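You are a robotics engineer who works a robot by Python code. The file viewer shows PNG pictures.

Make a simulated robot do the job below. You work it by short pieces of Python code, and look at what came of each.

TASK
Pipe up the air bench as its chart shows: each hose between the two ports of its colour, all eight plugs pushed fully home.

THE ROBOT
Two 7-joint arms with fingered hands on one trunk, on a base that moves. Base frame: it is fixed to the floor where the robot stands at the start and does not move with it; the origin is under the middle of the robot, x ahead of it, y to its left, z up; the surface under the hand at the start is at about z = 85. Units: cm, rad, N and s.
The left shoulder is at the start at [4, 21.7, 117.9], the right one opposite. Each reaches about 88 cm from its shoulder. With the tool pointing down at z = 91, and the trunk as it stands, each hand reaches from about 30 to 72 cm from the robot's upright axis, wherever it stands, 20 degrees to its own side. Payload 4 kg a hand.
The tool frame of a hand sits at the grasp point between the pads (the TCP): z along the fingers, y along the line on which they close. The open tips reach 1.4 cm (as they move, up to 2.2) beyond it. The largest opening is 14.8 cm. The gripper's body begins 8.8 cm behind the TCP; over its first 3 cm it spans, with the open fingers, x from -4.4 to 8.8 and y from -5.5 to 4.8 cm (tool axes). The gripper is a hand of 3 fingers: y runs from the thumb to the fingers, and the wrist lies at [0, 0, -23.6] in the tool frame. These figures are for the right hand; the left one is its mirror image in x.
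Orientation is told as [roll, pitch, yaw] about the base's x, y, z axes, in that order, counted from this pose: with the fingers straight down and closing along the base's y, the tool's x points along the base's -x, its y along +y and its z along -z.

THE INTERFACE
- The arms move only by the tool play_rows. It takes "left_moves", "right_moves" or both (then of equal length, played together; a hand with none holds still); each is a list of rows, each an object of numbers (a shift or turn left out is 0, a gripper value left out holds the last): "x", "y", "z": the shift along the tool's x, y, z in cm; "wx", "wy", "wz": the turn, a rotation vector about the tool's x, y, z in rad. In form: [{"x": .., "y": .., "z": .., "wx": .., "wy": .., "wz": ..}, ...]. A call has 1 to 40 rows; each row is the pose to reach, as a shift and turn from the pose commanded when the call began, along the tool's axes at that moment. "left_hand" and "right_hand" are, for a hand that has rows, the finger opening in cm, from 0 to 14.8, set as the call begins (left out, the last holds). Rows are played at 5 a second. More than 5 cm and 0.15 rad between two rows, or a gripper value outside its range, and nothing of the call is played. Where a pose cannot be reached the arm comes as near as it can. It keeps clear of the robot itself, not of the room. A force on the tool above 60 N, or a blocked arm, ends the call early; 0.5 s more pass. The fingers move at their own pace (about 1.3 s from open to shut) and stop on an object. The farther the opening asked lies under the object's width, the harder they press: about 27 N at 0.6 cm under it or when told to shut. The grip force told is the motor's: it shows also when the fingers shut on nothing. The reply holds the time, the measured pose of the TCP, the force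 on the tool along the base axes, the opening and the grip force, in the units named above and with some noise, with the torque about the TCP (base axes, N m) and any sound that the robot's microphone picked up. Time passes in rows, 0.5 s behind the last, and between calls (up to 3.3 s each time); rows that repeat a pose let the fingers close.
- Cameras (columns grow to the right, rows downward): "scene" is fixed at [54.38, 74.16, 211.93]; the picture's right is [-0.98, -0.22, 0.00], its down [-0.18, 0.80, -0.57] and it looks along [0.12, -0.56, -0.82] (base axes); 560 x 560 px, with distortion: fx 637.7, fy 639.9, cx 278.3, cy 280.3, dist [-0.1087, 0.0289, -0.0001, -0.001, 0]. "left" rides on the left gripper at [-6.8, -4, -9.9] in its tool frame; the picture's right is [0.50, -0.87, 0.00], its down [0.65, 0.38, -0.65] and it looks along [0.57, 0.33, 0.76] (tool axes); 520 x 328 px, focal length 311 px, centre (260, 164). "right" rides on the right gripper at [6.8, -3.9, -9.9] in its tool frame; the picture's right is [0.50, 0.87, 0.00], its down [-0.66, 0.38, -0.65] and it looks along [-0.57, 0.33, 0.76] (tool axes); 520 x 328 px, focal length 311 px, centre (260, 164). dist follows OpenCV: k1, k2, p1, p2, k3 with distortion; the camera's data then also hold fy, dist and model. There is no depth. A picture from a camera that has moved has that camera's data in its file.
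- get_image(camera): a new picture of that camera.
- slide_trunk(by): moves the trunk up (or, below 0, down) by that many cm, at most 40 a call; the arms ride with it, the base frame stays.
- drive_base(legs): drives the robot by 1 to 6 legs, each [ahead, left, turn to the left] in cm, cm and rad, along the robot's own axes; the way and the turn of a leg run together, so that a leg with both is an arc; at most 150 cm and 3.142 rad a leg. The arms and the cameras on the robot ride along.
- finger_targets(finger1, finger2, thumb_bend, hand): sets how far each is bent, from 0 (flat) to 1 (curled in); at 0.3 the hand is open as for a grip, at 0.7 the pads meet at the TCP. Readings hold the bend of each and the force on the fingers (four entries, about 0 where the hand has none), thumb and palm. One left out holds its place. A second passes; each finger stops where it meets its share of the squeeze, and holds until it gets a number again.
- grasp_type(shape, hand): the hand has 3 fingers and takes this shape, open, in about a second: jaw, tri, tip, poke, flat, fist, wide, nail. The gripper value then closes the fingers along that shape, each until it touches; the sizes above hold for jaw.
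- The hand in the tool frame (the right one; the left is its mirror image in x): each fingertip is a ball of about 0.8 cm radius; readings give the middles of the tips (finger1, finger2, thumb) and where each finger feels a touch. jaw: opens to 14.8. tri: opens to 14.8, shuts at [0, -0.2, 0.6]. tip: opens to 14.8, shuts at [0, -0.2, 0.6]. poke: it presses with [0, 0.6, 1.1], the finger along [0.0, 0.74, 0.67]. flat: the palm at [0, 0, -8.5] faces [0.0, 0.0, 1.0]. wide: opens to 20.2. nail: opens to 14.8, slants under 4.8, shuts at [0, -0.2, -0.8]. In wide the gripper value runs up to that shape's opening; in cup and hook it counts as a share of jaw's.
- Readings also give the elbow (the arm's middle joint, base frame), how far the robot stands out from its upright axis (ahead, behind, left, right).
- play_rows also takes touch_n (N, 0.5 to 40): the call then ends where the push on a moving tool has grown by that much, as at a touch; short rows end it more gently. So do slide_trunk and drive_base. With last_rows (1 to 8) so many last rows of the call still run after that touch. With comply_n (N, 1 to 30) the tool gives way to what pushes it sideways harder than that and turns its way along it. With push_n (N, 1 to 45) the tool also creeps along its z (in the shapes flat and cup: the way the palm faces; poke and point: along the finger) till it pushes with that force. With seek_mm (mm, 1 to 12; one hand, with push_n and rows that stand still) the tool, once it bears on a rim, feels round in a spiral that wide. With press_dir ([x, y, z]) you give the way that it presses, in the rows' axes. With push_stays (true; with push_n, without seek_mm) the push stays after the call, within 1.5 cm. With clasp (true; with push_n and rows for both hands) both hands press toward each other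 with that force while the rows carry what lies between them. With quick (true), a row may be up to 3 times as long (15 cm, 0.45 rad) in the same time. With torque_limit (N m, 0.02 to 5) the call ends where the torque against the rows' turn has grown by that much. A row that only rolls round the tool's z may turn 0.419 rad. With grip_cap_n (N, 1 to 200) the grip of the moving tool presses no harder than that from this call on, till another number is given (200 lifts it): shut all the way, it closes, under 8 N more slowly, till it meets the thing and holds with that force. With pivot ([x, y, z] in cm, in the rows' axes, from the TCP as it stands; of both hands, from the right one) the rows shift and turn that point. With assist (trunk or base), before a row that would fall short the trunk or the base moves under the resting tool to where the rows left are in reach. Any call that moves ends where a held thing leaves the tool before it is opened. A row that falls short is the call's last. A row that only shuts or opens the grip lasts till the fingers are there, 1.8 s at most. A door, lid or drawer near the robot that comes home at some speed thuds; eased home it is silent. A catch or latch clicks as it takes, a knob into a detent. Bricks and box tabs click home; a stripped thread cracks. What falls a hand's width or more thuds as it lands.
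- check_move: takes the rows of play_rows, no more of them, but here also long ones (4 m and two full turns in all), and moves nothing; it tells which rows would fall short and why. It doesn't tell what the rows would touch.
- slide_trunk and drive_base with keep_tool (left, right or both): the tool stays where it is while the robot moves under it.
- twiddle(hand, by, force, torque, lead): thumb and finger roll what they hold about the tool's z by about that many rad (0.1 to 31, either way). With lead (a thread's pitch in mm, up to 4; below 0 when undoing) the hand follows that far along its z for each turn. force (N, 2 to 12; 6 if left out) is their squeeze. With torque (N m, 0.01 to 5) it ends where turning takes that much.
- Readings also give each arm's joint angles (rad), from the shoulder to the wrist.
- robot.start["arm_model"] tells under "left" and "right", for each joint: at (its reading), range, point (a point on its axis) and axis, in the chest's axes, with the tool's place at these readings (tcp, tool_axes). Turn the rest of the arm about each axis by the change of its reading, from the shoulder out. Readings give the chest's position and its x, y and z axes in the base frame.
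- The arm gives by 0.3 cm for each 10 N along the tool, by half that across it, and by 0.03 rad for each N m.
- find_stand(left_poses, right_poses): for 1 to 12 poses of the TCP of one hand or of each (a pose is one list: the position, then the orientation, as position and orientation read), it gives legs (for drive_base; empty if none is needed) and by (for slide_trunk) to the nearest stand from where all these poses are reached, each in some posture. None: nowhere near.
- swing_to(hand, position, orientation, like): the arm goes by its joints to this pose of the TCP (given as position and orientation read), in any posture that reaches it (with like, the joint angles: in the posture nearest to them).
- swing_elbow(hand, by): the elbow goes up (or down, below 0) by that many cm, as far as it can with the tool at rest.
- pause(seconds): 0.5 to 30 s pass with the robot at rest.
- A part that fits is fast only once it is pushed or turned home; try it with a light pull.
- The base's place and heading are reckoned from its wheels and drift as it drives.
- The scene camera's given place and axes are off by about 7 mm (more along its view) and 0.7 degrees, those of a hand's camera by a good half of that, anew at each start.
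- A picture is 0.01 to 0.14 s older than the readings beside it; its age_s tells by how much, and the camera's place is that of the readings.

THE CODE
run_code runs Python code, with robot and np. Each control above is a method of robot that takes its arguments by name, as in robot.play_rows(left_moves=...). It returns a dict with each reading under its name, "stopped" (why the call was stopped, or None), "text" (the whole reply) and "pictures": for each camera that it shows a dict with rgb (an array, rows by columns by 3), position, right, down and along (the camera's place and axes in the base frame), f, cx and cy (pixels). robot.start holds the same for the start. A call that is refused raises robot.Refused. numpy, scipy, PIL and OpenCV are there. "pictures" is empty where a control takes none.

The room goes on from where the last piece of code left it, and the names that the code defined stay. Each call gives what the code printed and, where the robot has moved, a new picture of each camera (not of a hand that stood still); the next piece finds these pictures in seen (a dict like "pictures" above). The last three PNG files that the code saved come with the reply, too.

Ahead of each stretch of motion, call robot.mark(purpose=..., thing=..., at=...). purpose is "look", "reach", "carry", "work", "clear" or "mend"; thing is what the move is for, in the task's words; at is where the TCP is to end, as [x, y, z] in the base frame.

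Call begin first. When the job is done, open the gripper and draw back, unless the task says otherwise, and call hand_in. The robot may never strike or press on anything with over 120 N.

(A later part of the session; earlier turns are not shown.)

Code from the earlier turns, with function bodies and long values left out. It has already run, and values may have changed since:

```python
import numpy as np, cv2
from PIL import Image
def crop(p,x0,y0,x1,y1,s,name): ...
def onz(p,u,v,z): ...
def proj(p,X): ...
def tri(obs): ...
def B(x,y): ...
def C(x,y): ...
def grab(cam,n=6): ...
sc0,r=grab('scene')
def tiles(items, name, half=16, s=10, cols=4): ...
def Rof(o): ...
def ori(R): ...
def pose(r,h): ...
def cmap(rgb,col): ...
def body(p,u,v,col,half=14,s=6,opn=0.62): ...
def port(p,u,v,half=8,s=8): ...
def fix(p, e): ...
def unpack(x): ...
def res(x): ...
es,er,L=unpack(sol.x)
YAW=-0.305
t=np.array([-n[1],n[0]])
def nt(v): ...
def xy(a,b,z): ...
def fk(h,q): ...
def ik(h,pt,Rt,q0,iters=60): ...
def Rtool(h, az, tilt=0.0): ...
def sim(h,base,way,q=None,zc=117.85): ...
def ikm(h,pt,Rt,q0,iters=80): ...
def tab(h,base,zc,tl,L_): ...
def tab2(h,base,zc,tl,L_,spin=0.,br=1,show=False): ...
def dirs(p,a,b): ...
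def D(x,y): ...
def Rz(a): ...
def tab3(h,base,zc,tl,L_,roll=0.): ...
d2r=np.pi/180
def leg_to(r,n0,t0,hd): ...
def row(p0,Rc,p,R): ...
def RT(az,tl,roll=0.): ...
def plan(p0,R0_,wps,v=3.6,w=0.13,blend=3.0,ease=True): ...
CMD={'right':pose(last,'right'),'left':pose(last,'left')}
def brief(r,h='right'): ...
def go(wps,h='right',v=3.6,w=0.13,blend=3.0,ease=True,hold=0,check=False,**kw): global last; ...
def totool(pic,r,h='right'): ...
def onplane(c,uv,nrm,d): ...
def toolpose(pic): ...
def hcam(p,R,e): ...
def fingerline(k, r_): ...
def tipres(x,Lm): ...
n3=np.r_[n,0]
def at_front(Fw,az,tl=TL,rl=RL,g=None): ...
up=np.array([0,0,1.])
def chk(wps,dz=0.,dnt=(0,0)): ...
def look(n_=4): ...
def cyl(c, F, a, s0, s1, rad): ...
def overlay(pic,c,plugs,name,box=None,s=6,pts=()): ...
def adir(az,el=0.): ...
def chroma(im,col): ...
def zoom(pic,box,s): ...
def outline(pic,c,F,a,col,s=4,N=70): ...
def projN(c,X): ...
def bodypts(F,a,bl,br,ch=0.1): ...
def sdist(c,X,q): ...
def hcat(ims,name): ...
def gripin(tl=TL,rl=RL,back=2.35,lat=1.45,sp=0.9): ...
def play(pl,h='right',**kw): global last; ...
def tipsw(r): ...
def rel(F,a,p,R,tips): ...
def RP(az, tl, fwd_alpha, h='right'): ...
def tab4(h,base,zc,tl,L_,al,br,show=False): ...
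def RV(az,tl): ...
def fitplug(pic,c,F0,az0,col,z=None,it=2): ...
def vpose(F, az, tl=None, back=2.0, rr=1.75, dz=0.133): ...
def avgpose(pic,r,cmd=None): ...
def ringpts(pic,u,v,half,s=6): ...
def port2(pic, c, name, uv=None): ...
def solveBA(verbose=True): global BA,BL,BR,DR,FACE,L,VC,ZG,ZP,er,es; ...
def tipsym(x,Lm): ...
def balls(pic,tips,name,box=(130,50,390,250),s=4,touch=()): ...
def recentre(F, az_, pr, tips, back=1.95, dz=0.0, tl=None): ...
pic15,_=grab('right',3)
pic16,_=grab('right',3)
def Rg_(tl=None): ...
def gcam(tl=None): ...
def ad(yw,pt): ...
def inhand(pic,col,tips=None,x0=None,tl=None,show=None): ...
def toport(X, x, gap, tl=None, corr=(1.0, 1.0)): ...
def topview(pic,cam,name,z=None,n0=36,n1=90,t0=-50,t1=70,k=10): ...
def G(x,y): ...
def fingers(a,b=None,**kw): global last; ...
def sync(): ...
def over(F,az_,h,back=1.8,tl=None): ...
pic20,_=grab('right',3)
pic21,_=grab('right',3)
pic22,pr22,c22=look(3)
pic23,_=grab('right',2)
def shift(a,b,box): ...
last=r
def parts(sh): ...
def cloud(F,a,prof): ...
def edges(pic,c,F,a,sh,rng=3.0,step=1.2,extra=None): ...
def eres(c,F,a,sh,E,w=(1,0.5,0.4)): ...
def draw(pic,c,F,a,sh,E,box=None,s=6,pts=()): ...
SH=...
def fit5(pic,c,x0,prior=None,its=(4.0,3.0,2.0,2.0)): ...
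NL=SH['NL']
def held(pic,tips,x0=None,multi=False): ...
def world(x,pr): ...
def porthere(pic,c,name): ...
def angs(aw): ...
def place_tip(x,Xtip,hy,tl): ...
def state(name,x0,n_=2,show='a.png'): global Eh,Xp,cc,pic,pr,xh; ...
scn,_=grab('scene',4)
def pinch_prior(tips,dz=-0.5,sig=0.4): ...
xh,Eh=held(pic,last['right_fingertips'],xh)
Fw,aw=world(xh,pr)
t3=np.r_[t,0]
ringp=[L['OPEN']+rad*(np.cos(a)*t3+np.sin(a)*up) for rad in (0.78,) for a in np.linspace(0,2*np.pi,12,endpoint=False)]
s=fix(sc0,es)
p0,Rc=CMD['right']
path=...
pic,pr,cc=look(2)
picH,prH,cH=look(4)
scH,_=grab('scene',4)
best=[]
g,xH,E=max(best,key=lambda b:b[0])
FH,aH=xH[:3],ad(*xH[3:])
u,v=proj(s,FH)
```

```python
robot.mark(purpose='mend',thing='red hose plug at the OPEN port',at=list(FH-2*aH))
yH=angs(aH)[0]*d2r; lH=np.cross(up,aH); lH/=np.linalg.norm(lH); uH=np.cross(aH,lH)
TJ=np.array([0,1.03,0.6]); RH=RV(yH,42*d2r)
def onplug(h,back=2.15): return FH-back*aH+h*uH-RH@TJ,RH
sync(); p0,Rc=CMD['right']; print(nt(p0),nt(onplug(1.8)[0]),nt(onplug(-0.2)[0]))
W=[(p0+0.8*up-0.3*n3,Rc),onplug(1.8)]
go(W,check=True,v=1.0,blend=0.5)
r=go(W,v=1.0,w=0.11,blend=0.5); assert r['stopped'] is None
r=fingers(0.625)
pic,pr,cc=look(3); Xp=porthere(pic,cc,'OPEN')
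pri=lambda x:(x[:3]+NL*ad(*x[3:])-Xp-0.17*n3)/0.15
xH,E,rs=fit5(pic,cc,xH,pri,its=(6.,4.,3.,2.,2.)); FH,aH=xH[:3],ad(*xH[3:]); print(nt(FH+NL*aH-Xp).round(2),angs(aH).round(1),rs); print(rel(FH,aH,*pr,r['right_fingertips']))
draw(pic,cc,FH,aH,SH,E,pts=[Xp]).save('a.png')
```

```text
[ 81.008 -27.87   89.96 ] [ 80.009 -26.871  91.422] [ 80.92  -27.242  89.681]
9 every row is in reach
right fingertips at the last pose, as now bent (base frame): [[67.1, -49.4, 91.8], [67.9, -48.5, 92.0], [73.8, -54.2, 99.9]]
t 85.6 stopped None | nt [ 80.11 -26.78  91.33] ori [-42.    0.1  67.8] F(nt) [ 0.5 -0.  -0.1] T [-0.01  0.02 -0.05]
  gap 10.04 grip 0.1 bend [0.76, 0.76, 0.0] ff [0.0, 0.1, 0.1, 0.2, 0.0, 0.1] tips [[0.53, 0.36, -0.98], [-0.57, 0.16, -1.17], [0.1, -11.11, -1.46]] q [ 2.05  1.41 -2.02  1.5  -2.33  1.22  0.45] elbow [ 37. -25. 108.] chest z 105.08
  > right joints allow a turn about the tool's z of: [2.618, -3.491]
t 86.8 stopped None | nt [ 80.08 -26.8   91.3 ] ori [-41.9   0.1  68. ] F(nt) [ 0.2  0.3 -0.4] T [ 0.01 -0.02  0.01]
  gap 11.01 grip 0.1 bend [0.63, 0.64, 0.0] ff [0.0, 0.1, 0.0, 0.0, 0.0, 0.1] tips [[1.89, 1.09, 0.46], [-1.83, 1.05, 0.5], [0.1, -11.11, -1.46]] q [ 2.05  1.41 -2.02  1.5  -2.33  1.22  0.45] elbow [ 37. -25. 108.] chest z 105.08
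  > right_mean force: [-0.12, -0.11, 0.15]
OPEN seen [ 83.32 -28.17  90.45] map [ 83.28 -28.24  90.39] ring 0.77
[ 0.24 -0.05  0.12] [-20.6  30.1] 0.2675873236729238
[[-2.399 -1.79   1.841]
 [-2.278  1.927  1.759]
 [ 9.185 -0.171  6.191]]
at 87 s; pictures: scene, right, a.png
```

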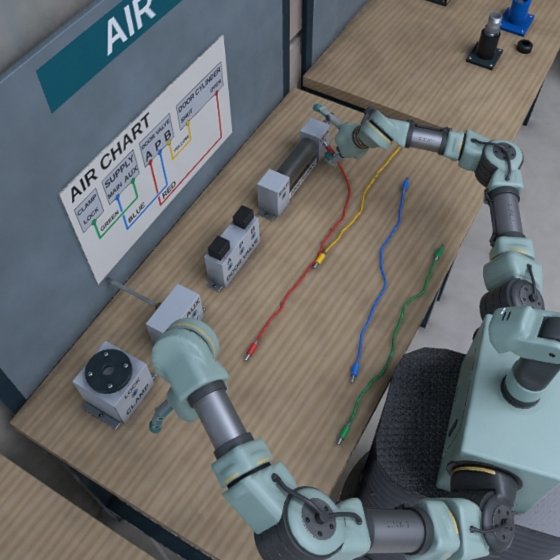

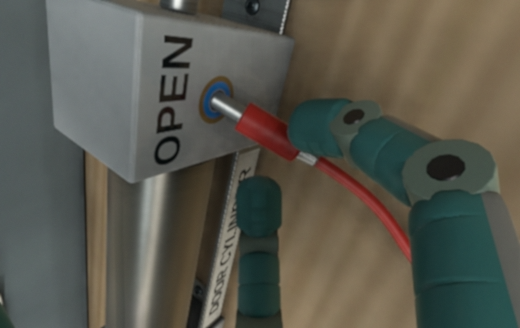

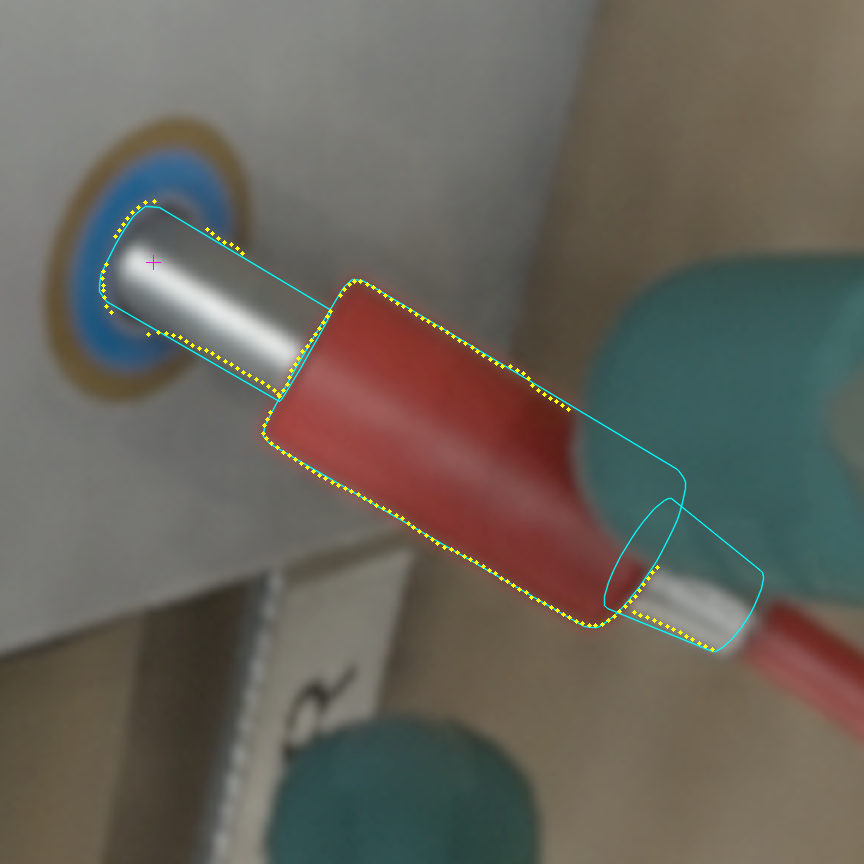

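```python
lH=np.cross(up,aH); lH/=np.linalg.norm(lH); uH=np.cross(aH,lH)
sync(); p0,Rc=CMD['right']
r=go([(p0-1.95*uH+0.12*aH-0.06*lH,Rc)],v=0.7); assert r['stopped'] is None
pic,pr,cc=look(3); Xp=porthere(pic,cc,'OPEN')
xH,E,rs=fit5(pic,cc,xH,pri,its=(4.,3.,2.,2.)); FH,aH=xH[:3],ad(*xH[3:]); print(nt(FH+NL*aH-Xp).round(2),angs(aH).round(1),rs); print(rel(FH,aH,*pr,r['right_fingertips']))
draw(pic,cc,FH,aH,SH,E,pts=[Xp]).save('a.png')
```

```text
t 88.3 stopped None | nt [ 80.91 -27.29  89.56] ori [-41.9   0.2  67.9] F(nt) [ 0.9 -0.6  0.9] T [ 0.02  0.02 -0.01]
  gap 11.09 grip 0.0 bend [0.62, 0.62, 0.0] ff [0.0, 0.0, 0.0, 0.0, 0.0, 0.0] tips [[1.95, 1.07, 0.58], [-1.97, 1.16, 0.64], [0.1, -11.11, -1.46]] q [ 2.    1.39 -2.02  1.45 -2.3   1.15  0.48] elbow [ 38. -25. 108.] chest z 105.08
  > right joints allow a turn about the tool's z of: [2.618, -3.491]
OPEN seen [ 83.29 -28.24  90.39] map [ 83.28 -28.24  90.39] ring 0.78
[ 0.19 -0.1   0.18] [-20.9  28.9] 0.27212615513162675
[[-2.307 -1.86  -0.274]
 [-2.315  2.059 -0.4  ]
 [ 9.132 -0.147  4.431]]
at 88 s; pictures: scene, right, a.png
```

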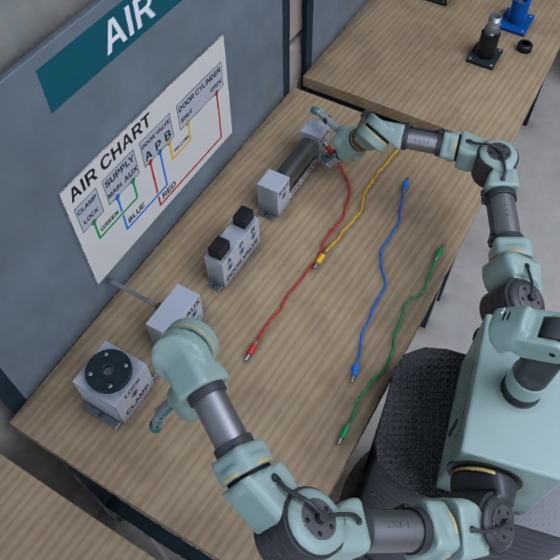

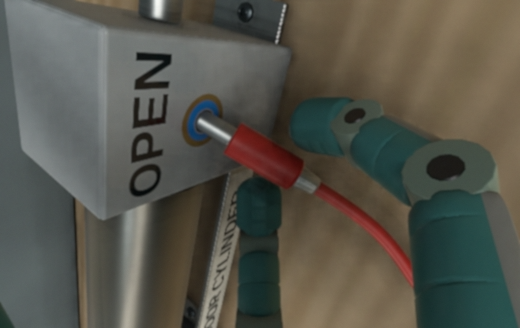

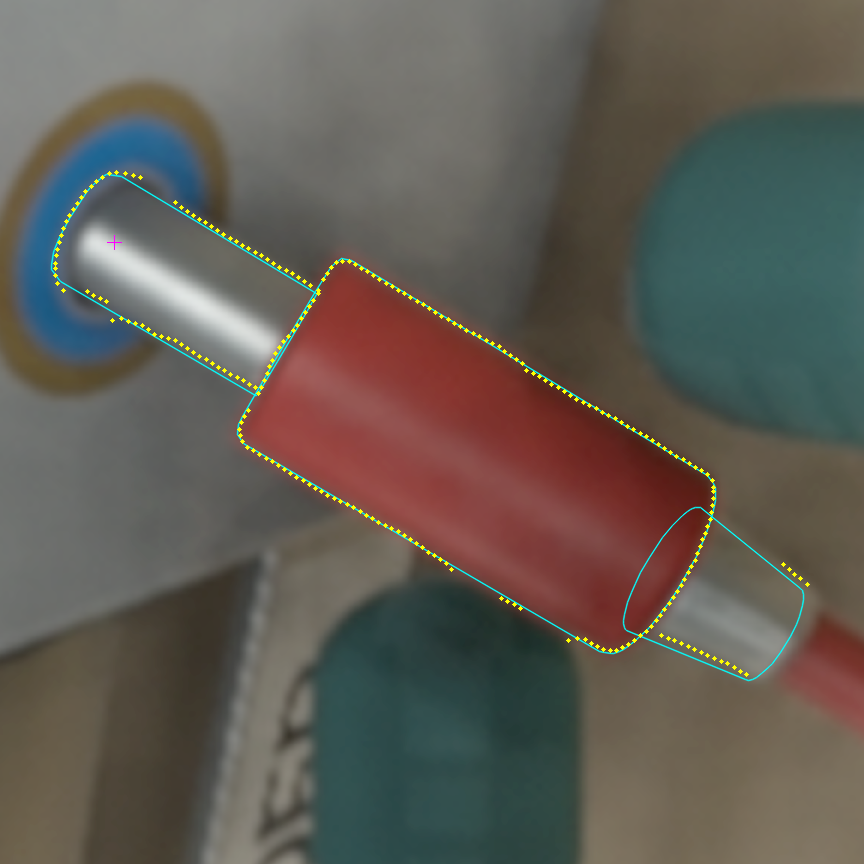

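```python
r=fingers(0.80)
pic,pr,cc=look(2); Xp=porthere(pic,cc,'OPEN')
xH,E,rs=fit5(pic,cc,xH,pri,its=(6.,4.,3.,2.)); FH,aH=xH[:3],ad(*xH[3:]); print(nt(FH+NL*aH-Xp).round(2),angs(aH).round(1),rs); print(rel(FH,aH,*pr,r['right_fingertips']))
draw(pic,cc,FH,aH,SH,E,pts=[Xp]).save('a.png')
```

```text
t 89.6 stopped None | nt [ 80.91 -27.27  89.56] ori [-41.9   0.1  68. ] F(nt) [-1.5  0.5 -1. ] T [0.04 0.01 0.03]
  gap 9.55 grip 0.1 bend [0.74, 0.74, 0.0] ff [0.0, 0.1, 0.0, 0.0, 0.1, 0.0] tips [[0.52, -0.21, -0.11], [-0.48, -0.23, -0.21], [0.1, -11.11, -1.46]] q [ 2.    1.39 -2.02  1.45 -2.3   1.14  0.48] elbow [ 38. -25. 108.] chest z 105.08
  > right_mean force: [-0.35, 0.3, -0.13]
OPEN seen [ 83.29 -28.23  90.4 ] map [ 83.28 -28.24  90.39] ring 0.77
[ 0.46 -0.08 -0.12] [-23.6  34.6] 0.36716315287320356
[[-1.122 -0.684  1.297]
 [-1.139  0.315  1.415]
 [ 9.505 -0.048  4.03 ]]
at 90 s; pictures: scene, right, a.png
```

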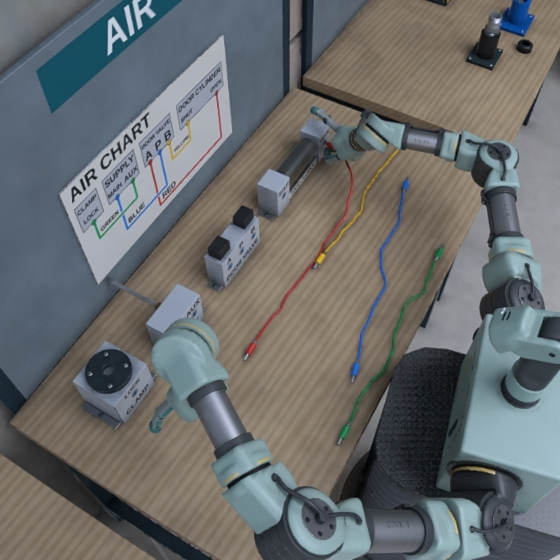

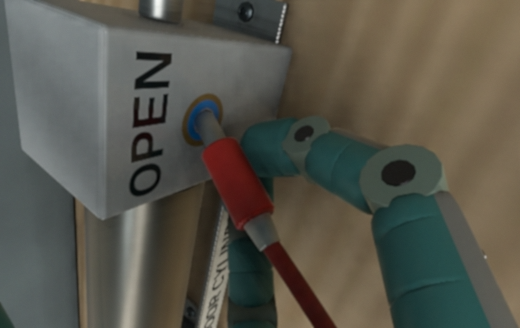

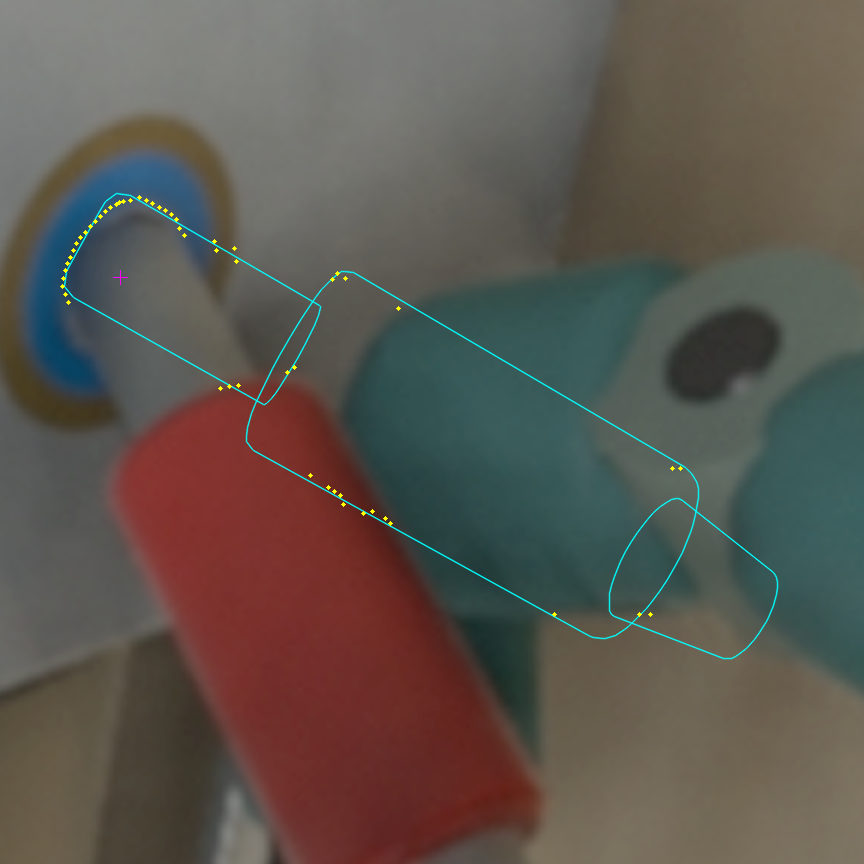

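```python
pic,pr,cc=look(4); scn,_=grab('scene',4); Xp=L['OPEN']
def hooked(pic,cc,Xp,starts,dep=0.2,sig=(0.3,0.1,0.1)):
    best=[]
    for yw,pt in starts:
        a=Rz(YAW)@ad(yw*d2r,pt*d2r); x0=[*(Xp+(dep-NL)*a),yw*d2r+YAW,pt*d2r]
        pri=lambda x:nt(x[:3]+(NL-dep)*ad(*x[3:])-Xp)/np.array(sig)
        try: x,E,rs=fit5(pic,cc,x0,pri,its=(7.,5.,3.,2.,2.))
        except Exception: continue
        g=(np.abs(eres(cc,x[:3],ad(*x[3:]),SH,E,w=(1,1,1)))<0.5).sum(); best.append((g,x,E))
    best.sort(key=lambda b:-b[0])
    for g,x,E in best[:3]: print(' good',g,'tip-port',nt(x[:3]+NL*ad(*x[3:])-Xp).round(2),'yaw,pitch',angs(ad(*x[3:])).round(1))
    return best[0][1],best[0][2]
# coarse search on the outline of the body
def coarse(pic,cc,Xp,col,dep=0.2):
    m=chroma(pic['rgb'],col); mk=(m>np.median(m)+0.5*(np.percentile(m,99.5)-np.median(m))); res=[]
    for yw in range(-45,46,5):
        for pt in range(-45,46,5):
            a=Rz(YAW)@ad(yw*d2r,pt*d2r); im=np.zeros(mk.shape,np.uint8); cv2.fillConvexPoly(im,cv2.convexHull(projN(cc,cloud(Xp+(dep-NL)*a,a,parts(SH)[0])).round().astype(np.int32)),1)
            res.append(((im&mk).sum()-0.5*(im&~mk).sum(),yw,pt))
    res.sort(reverse=True); return [r_[1:] for r_ in res[:4]]
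st_=coarse(pic,cc,Xp,'red'); print(st_)
xH,E=hooked(pic,cc,Xp,st_); FH,aH=xH[:3],ad(*xH[3:]); print(rel(FH,aH,*pr,last['right_fingertips'])); print(tipsw(last)-nt(Xp))
draw(pic,cc,FH,aH,SH,E,pts=[Xp],s=5,box=(160,80,340,280)).save('a.png')
u,v=proj(s,FH); overlay(scn,s,[(FH,aH)],'b.png',box=(int(u)-30,int(v)-25,int(u)+40,int(v)+55),s=10,pts=[L['OPEN']])
```

```text
[(-30, -10), (-25, -15), (-35, -5), (-20, -20)]
 good 173 tip-port [-0.11 -0.24  0.23] yaw,pitch [-27.4 -12.5]
 good 173 tip-port [-0.11 -0.24  0.23] yaw,pitch [-27.4 -12.5]
 good 172 tip-port [-0.11 -0.24  0.23] yaw,pitch [-27.4 -12.5]
[[-0.671 -0.461 -1.284]
 [-0.833  0.53  -1.231]
 [ 4.509  0.65   8.346]]
[[-2.482  0.452 -0.604]
 [-2.156  1.398 -0.517]
 [ 4.367 -1.852  7.678]]
at 90 s; pictures: a.png, b.png
```

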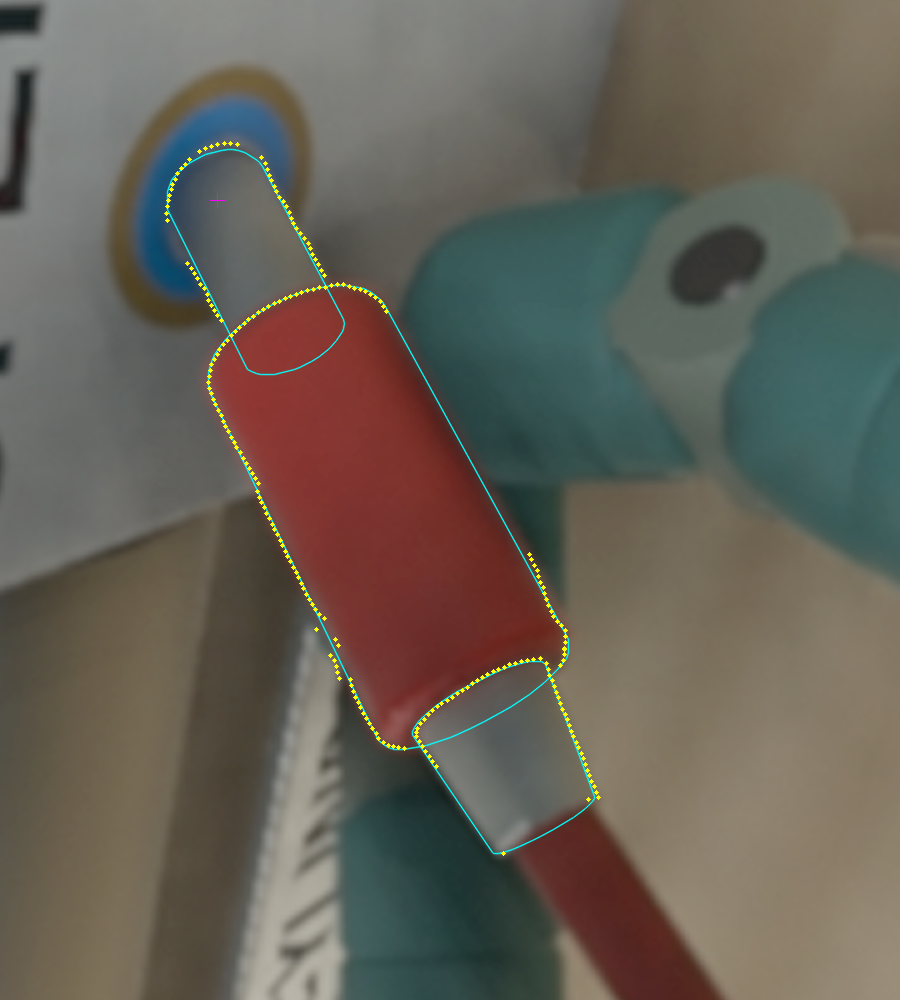

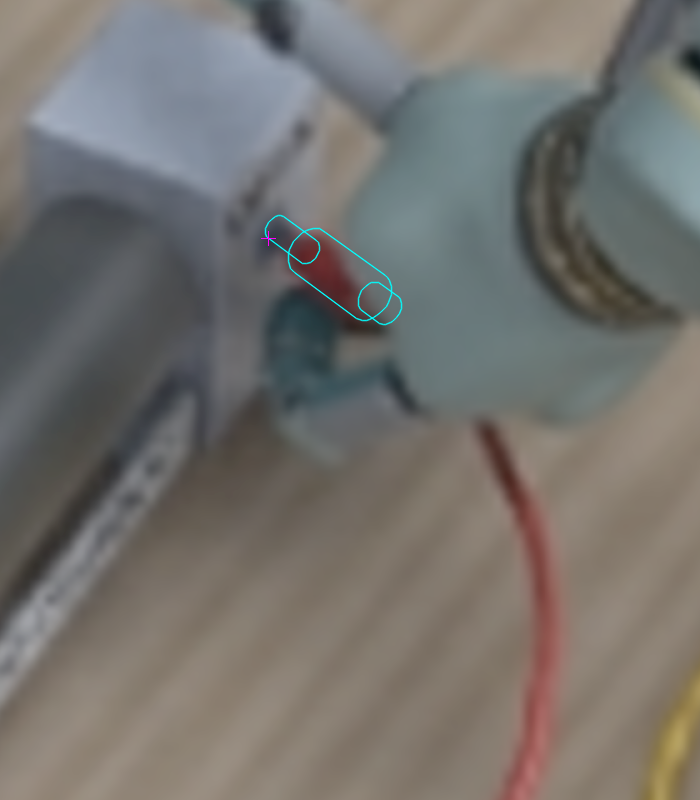

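```python
robot.mark(purpose='work',thing='red hose plug into the OPEN port',at=list(L['OPEN']-1.5*n3))
sync(); p0,Rc=CMD['right']; mid=np.mean(np.array(last['right_fingertips'])[:2],0); print(nt(p0+Rc@mid-Xp))
pl=[]
for f in (0.12,0.3,0.5,0.7,0.88,1.0,1.0):
    R=RV((-22*(1-f))*d2r,42*d2r); d=np.array([-2.32,0.925,-0.56])*(1-f)+f*np.array([-2.2,-0.05,-1.25]); pl.append((Xp+xy(*d)-R@mid,R))
pl[-1]=(pl[-1][0]+0.25*n3,pl[-1][1])
r=play(pl,touch_n=6)
pic,pr,cc=look(3)
st_=coarse(pic,cc,Xp,'red',dep=0.4); print(st_)
xH,E=hooked(pic,cc,Xp,st_[:2],dep=0.4,sig=(0.5,0.08,0.08)); FH,aH=xH[:3],ad(*xH[3:]); print(rel(FH,aH,*pr,last['right_fingertips']))
draw(pic,cc,FH,aH,SH,E,pts=[Xp],s=5,box=(160,80,340,280)).save('a.png')
```

```text
[-2.319  0.925 -0.561]
t 91.5 stopped None | nt [ 81.3  -28.11  88.98] ori [-42.    0.1  89.7] F(nt) [-0.  -0.2  0. ] T [-0.02  0.03  0.  ]
  gap 9.54 grip 0.1 bend [0.74, 0.74, 0.0] ff [0.1, 0.1, 0.1, 0.0, 0.0, 0.1] tips [[0.52, -0.21, -0.11], [-0.48, -0.23, -0.21], [0.1, -11.11, -1.46]] q [ 1.93  1.42 -1.96  1.25 -1.78  0.96 -0.22] elbow [ 37. -25. 107.] chest z 105.08
  > right joints allow a turn about the tool's z of: [3.142, -2.793]
[(-10, 15), (-5, 10), (-15, 20), (0, 5)]
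 good 52 tip-port [ 0.11 -0.2   0.36] yaw,pitch [-3.2  9.3]
 good 40 tip-port [ 0.13 -0.11  0.2 ] yaw,pitch [ 4.2 -0.2]
[[-0.654 -0.328 -1.205]
 [-0.741  0.668 -1.102]
 [ 7.759  0.457  5.825]]
at 92 s; pictures: scene, right, a.png
```

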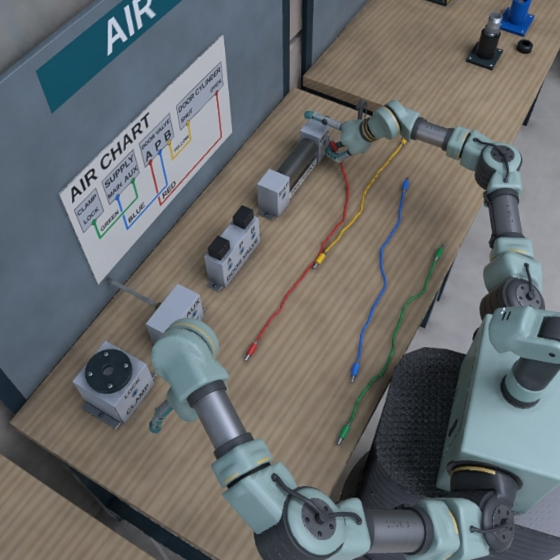

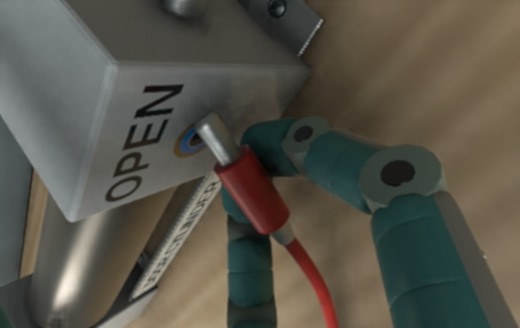

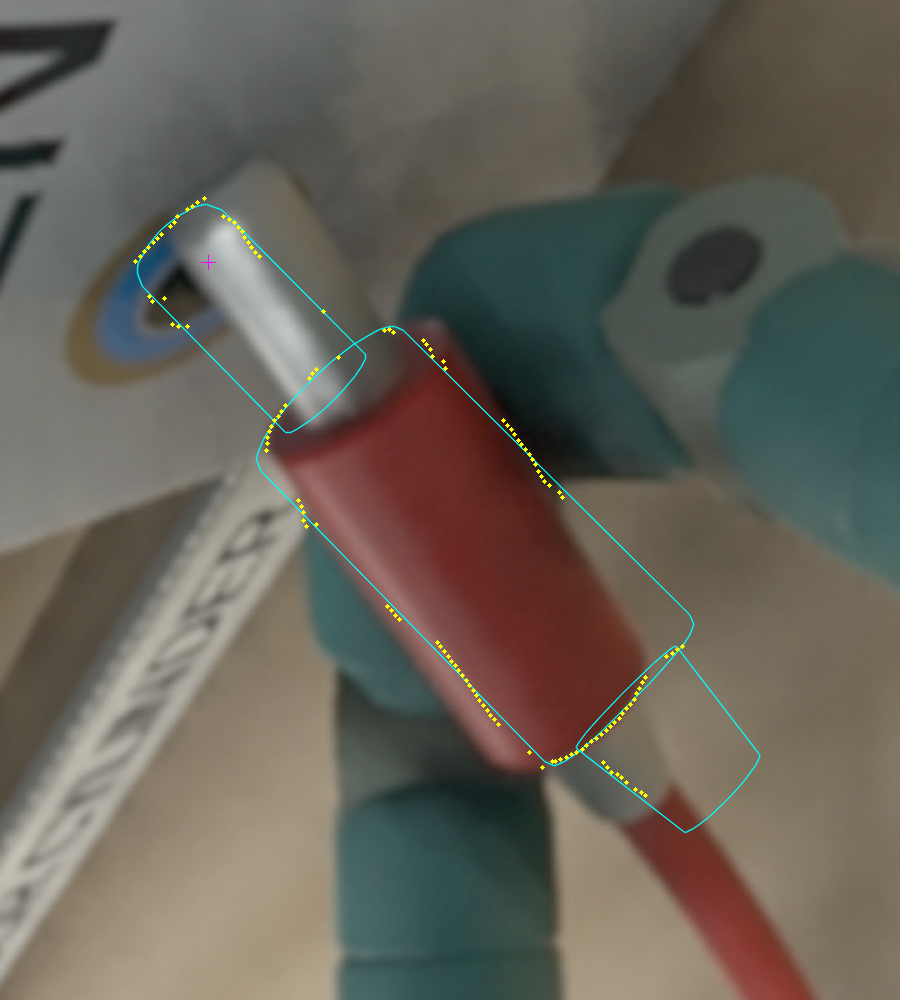

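```python
robot.mark(purpose='mend',thing='red hose, right plug',at=list(xy(73.5,-32,87.2)))
sync(); p0,Rc=CMD['right']
r=go([(p0-1.5*n3,Rc),(xy(75.5,-30.5,88.8),RV(-35*d2r,36*d2r)),(xy(73.8,-32,86.9),RV(-52*d2r,30*d2r))],v=2.0,w=0.12,blend=1.0)
pic,pr,cc=look(1); crop(pic,0,0,520,328,1.5,'a.png')
```

```text
t 94.3 stopped None | nt [ 73.97 -32.12  86.97] ori [-30.1  -0.1  38. ] F(nt) [ 0.4 -0.4  0.2] T [-0.03 -0.02 -0.02]
  gap 9.54 grip 0.1 bend [0.74, 0.74, 0.0] ff [0.1, 0.0, 0.0, 0.0, 0.0, 0.0] tips [[0.52, -0.21, -0.11], [-0.48, -0.23, -0.21], [0.1, -11.11, -1.46]] q [ 2.02  1.39 -2.05  1.4  -2.43  1.56  0.7 ] elbow [ 38. -25. 108.] chest z 105.35
  > right joints allow a turn about the tool's z of: [2.269, -3.665]
at 94 s; pictures: scene, right, a.png
```

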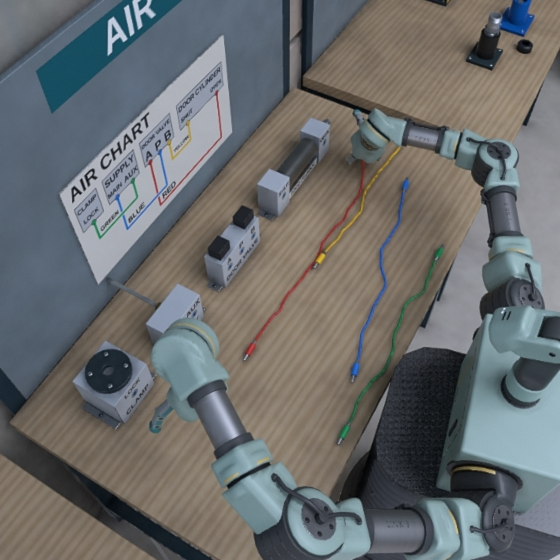

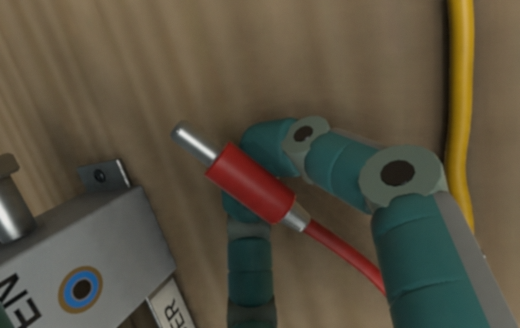

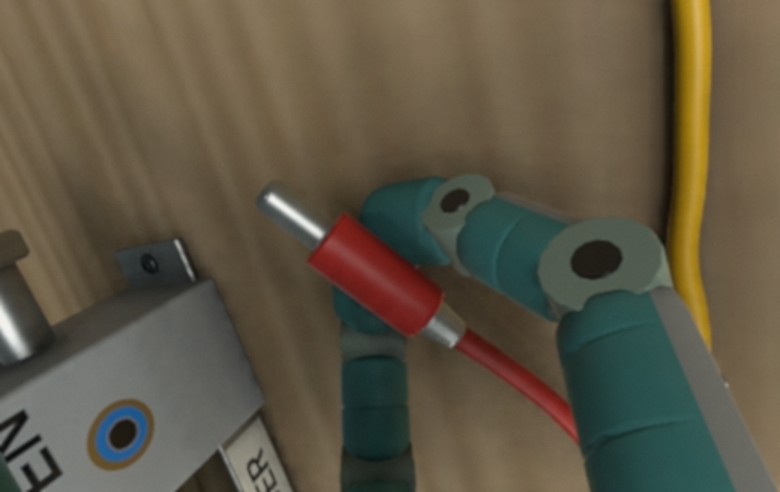

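```python
sync(); p0,Rc=CMD['right']
r=play([(p0-0.5*up,Rc),(p0-0.9*up,Rc),(p0-0.9*up,Rc)],right_hand=2.6)
r=robot.finger_targets(hand='right',thumb_bend=0.0); last=r; brief(r)
pic,pr,cc=look(3); crop(pic,0,0,520,328,1.5,'a.png')
```

```text
t 95.5 stopped None | nt [ 73.89 -32.09  86.05] ori [-30.1  -0.2  38. ] F(nt) [ 0.4  0.3 -0.1] T [-0.01 -0.01  0.01]
  gap 7.8 grip 0.0 bend [0.68, 0.68, 0.36] ff [0.2, 0.1, 0.0, 0.0, 0.0, 0.1] tips [[1.81, 1.13, -0.78], [-1.78, 1.11, -0.82], [0.03, -6.12, 0.58]] q [ 2.    1.39 -2.05  1.4  -2.42  1.53  0.73] elbow [ 38. -25. 108.] chest z 105.35
  > right joints allow a turn about the tool's z of: [2.269, -3.84]
t 97.0 stopped None | nt [ 73.88 -32.1   86.06] ori [-30.3  -0.2  38. ] F(nt) [-0.6  1.3 -1.4] T [ 0.02 -0.03  0.  ]
  gap 9.32 grip 0.0 bend [0.79, 0.79, 0.01] ff [0.1, 0.0, 0.0, 0.0, 0.0, 0.0] tips [[0.71, -0.08, -1.68], [-0.69, -0.12, -1.81], [0.0, -10.89, -1.09]] q [ 2.    1.39 -2.05  1.4  -2.42  1.53  0.73] elbow [ 38. -25. 108.] chest z 105.35
  > right_mean force: [-0.2, 0.07, -0.16]
at 97 s; pictures: scene, right, a.png
```

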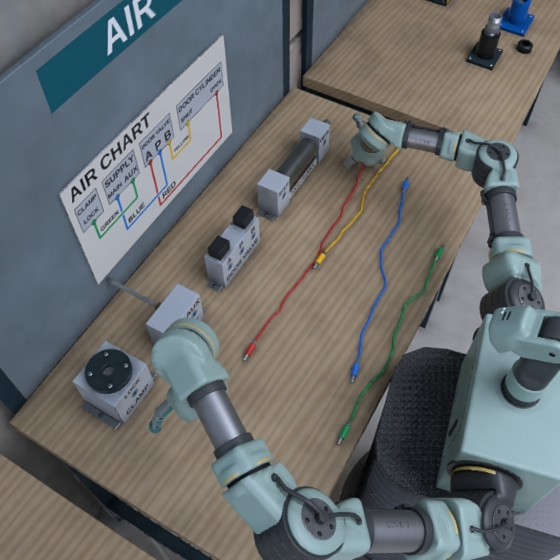

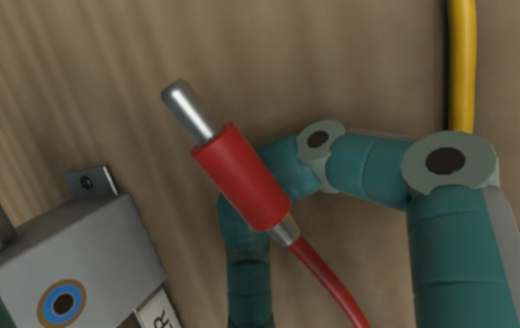

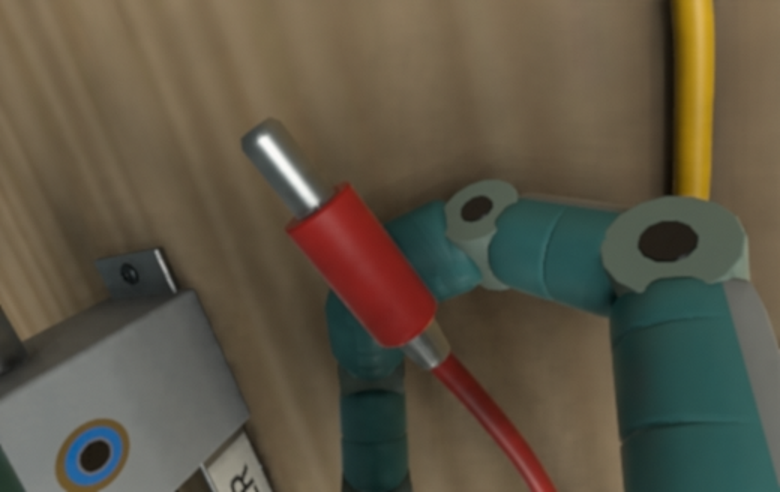

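```python
sync(); p0,Rc=CMD['right']
r=go([(p0+2.9*up-0.5*n3,Rc)],v=2.0); assert r['stopped'] is None
r=robot.grasp_type(shape='nail',hand='right'); last=r; brief(r)
pic,pr,cc=look(3); crop(pic,0,0,520,328,1.5,'a.png')
```

```text
t 98.1 stopped None | nt [ 73.44 -32.07  88.97] ori [-30.1  -0.2  38. ] F(nt) [ 0.6  0.8 -0.1] T [-0.03  0.01 -0.01]
  gap 9.53 grip 0.1 bend [0.79, 0.79, 0.01] ff [0.1, 0.1, 0.0, 0.1, 0.0, 0.0] tips [[0.71, -0.08, -1.68], [-0.69, -0.12, -1.81], [0.03, -11.15, -1.42]] q [ 2.06  1.4  -2.03  1.41 -2.46  1.64  0.65] elbow [ 38. -25. 108.] chest z 105.35
  > right joints allow a turn about the tool's z of: [2.443, -3.665]
t 99.0 stopped None | nt [ 73.42 -32.11  89.01] ori [-30.1  -0.2  38. ] F(nt) [ 0.3 -0.2  0.1] T [ 0.02 -0.    0.  ]
  gap 14.42 grip 0.1 bend [0.32, 0.31, 0.31] ff [0.0, 0.0, 0.0, 0.0, 0.1, 0.0] tips [[6.89, 3.86, 0.72], [-6.85, 3.98, 0.72], [0.04, -8.31, 0.63]] q [ 2.06  1.4  -2.03  1.41 -2.46  1.64  0.65] elbow [ 38. -25. 108.] chest z 105.35
at 99 s; pictures: scene, right, a.png
```

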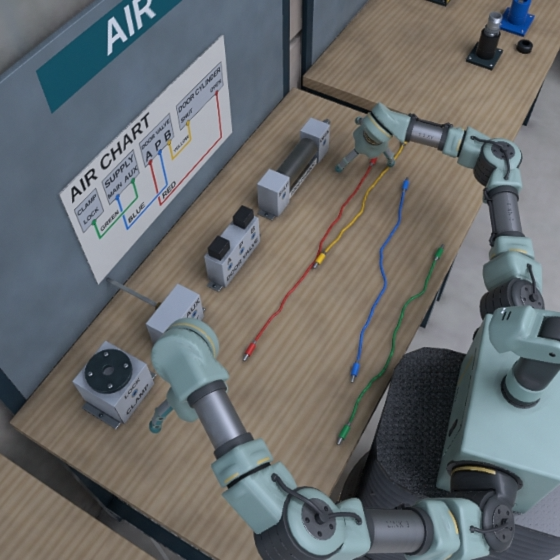

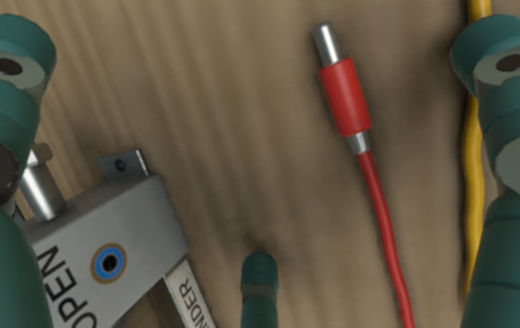

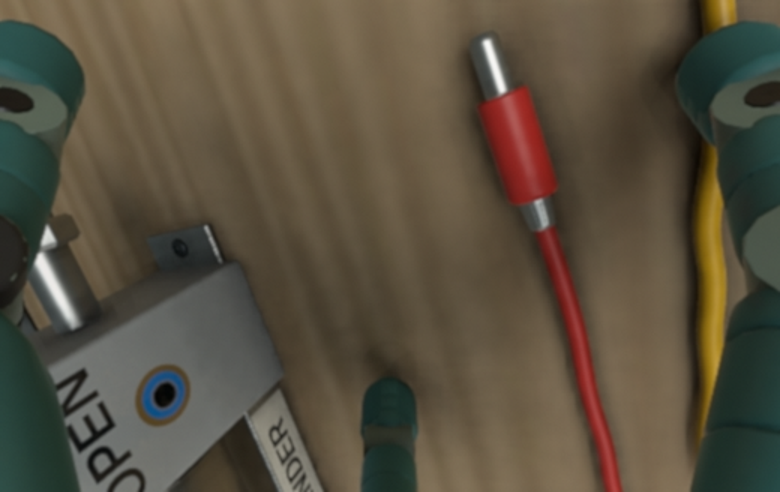

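```python
def ontable(pic,cc,F0,az0,col):
    F,az_=fitplug(pic,cc,F0,az0,col)
    pri=lambda x:np.array([(x[2]-ZG)/0.01,x[4]/0.002])
    x,E,rs=fit5(pic,cc,[*F,az_+YAW,0],pri,its=(3.,2.)); print(' edge fit',nt(x[:3]).round(2),round((x[3]-YAW)/d2r,1),round(rs,2)); return x[:3],x[3]-YAW,E
Fp,azp,E=ontable(pic,cc,onz(cc,337,64,ZG),-85*d2r,'red')
for uv in [(480,10),(474,130),(473,200),(471,280)]: print('yellow',nt(onz(cc,*uv,ZG-0.42)))
for uv in [(368,160),(385,225),(405,320)]: print('red',nt(onz(cc,*uv,ZG-0.35)))
scn,_=grab('scene',3); s=fix(sc0,es); topview(scn,s,'b.png')
```

```text
plug front [ 70.69 -34.75  85.68] az -84.4 res 0.12
 edge fit [ 70.7  -34.74  85.69] -84.3 0.2
yellow [ 65.842 -35.053  85.264]
yellow [ 66.337 -31.027  85.264]
yellow [ 66.608 -28.14   85.264]
yellow [ 67.009 -24.215  85.264]
red [ 70.242 -30.371  85.334]
red [ 70.088 -27.096  85.334]
red [ 70.058 -21.502  85.334]
at 99 s; pictures: b.png
```

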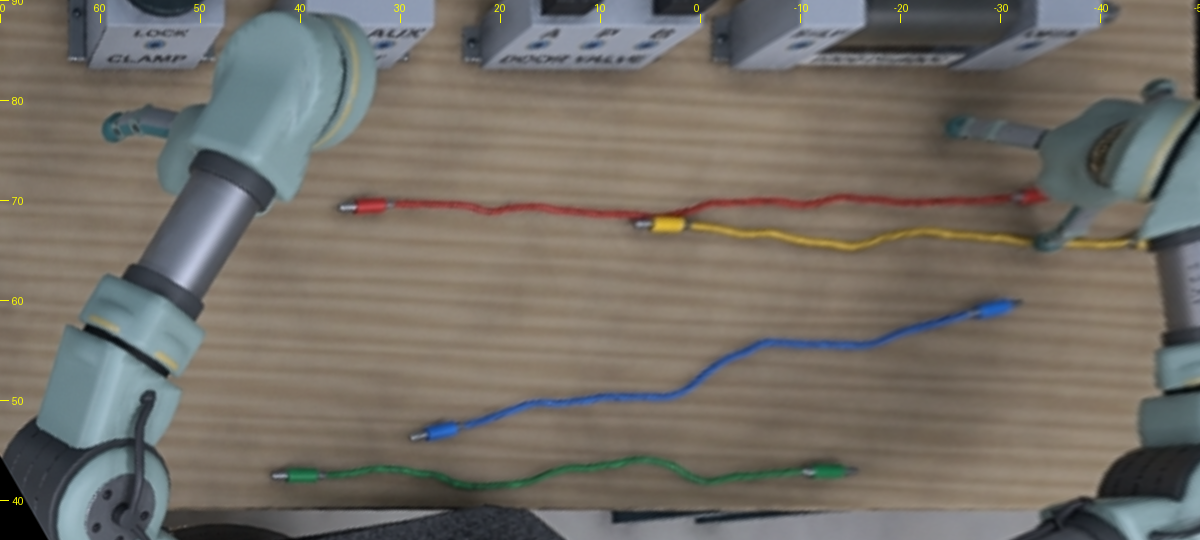

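```python
import inspect, time
print(last['text'])
from PIL import Image
p=robot.get_image(camera='scene'); Image.fromarray(p['pictures']['scene']['rgb']).resize((1120,1120),Image.LANCZOS).save('s.png')
p=robot.get_image(camera='right'); Image.fromarray(p['pictures']['right']['rgb']).resize((1040,656),Image.LANCZOS).save('r.png')
print(p['text'])
```

```text
time_s: 99.0
left_position: [76.17, 37.14, 109.91]
left_orientation: [0.003, 0.0, -0.107]
left_wrist_force: [0.1, 0.1, -0.4]
left_wrist_torque: [-0.04, -0.02, 0.01]
left_finger_gap: 14.81
left_grasp_force: 0.1
left_shape: jaw
left_bend: [0.3, 0.3, 0.3]
left_finger forces: [0.0, 0.0, 0.1, 0.1, 0.0, 0.1]
left_fingertips: [[-7.08, 4.11, 0.61], [7.12, 4.1, 0.63], [0.02, -8.24, 0.64]]
left_joint angles: [2.285, 0.489, -1.918, 1.272, -1.768, 2.213, -1.621]
left_elbow: [56.03, 55.87, 126.54]
right_position: [60.39, -52.68, 89.01]
right_orientation: [-0.526, -0.003, 0.359]
right_wrist_force: [0.2, -0.3, 0.1]
right_wrist_torque: [0.02, -0.01, 0.0]
right_finger_gap: 14.42
right_grasp_force: 0.1
right_shape: nail
right_bend: [0.32, 0.31, 0.31]
right_finger forces: [0.0, 0.0, 0.0, 0.0, 0.1, 0.0]
right_fingertips: [[6.89, 3.86, 0.72], [-6.85, 3.98, 0.72], [0.04, -8.31, 0.63]]
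right_joint angles: [2.063, 1.4, -2.03, 1.41, -2.461, 1.637, 0.649]
right_elbow: [28.47, -35.33, 108.3]
trunk travel left (down, up): [-22.2, 28.4]
robot x, y, heading: [22.38, 23.01, -0.106]
stands out: [61.7, 27.6, 43.9, 79.1]
chest position: [22.59, 22.58, 105.35]
chest axes: [[0.9944, -0.1061, -0.0039], [0.1061, 0.9944, 0.0016], [0.0037, -0.002, 1.0]]
taken
at 99 s; pictures: s.png, r.png
```

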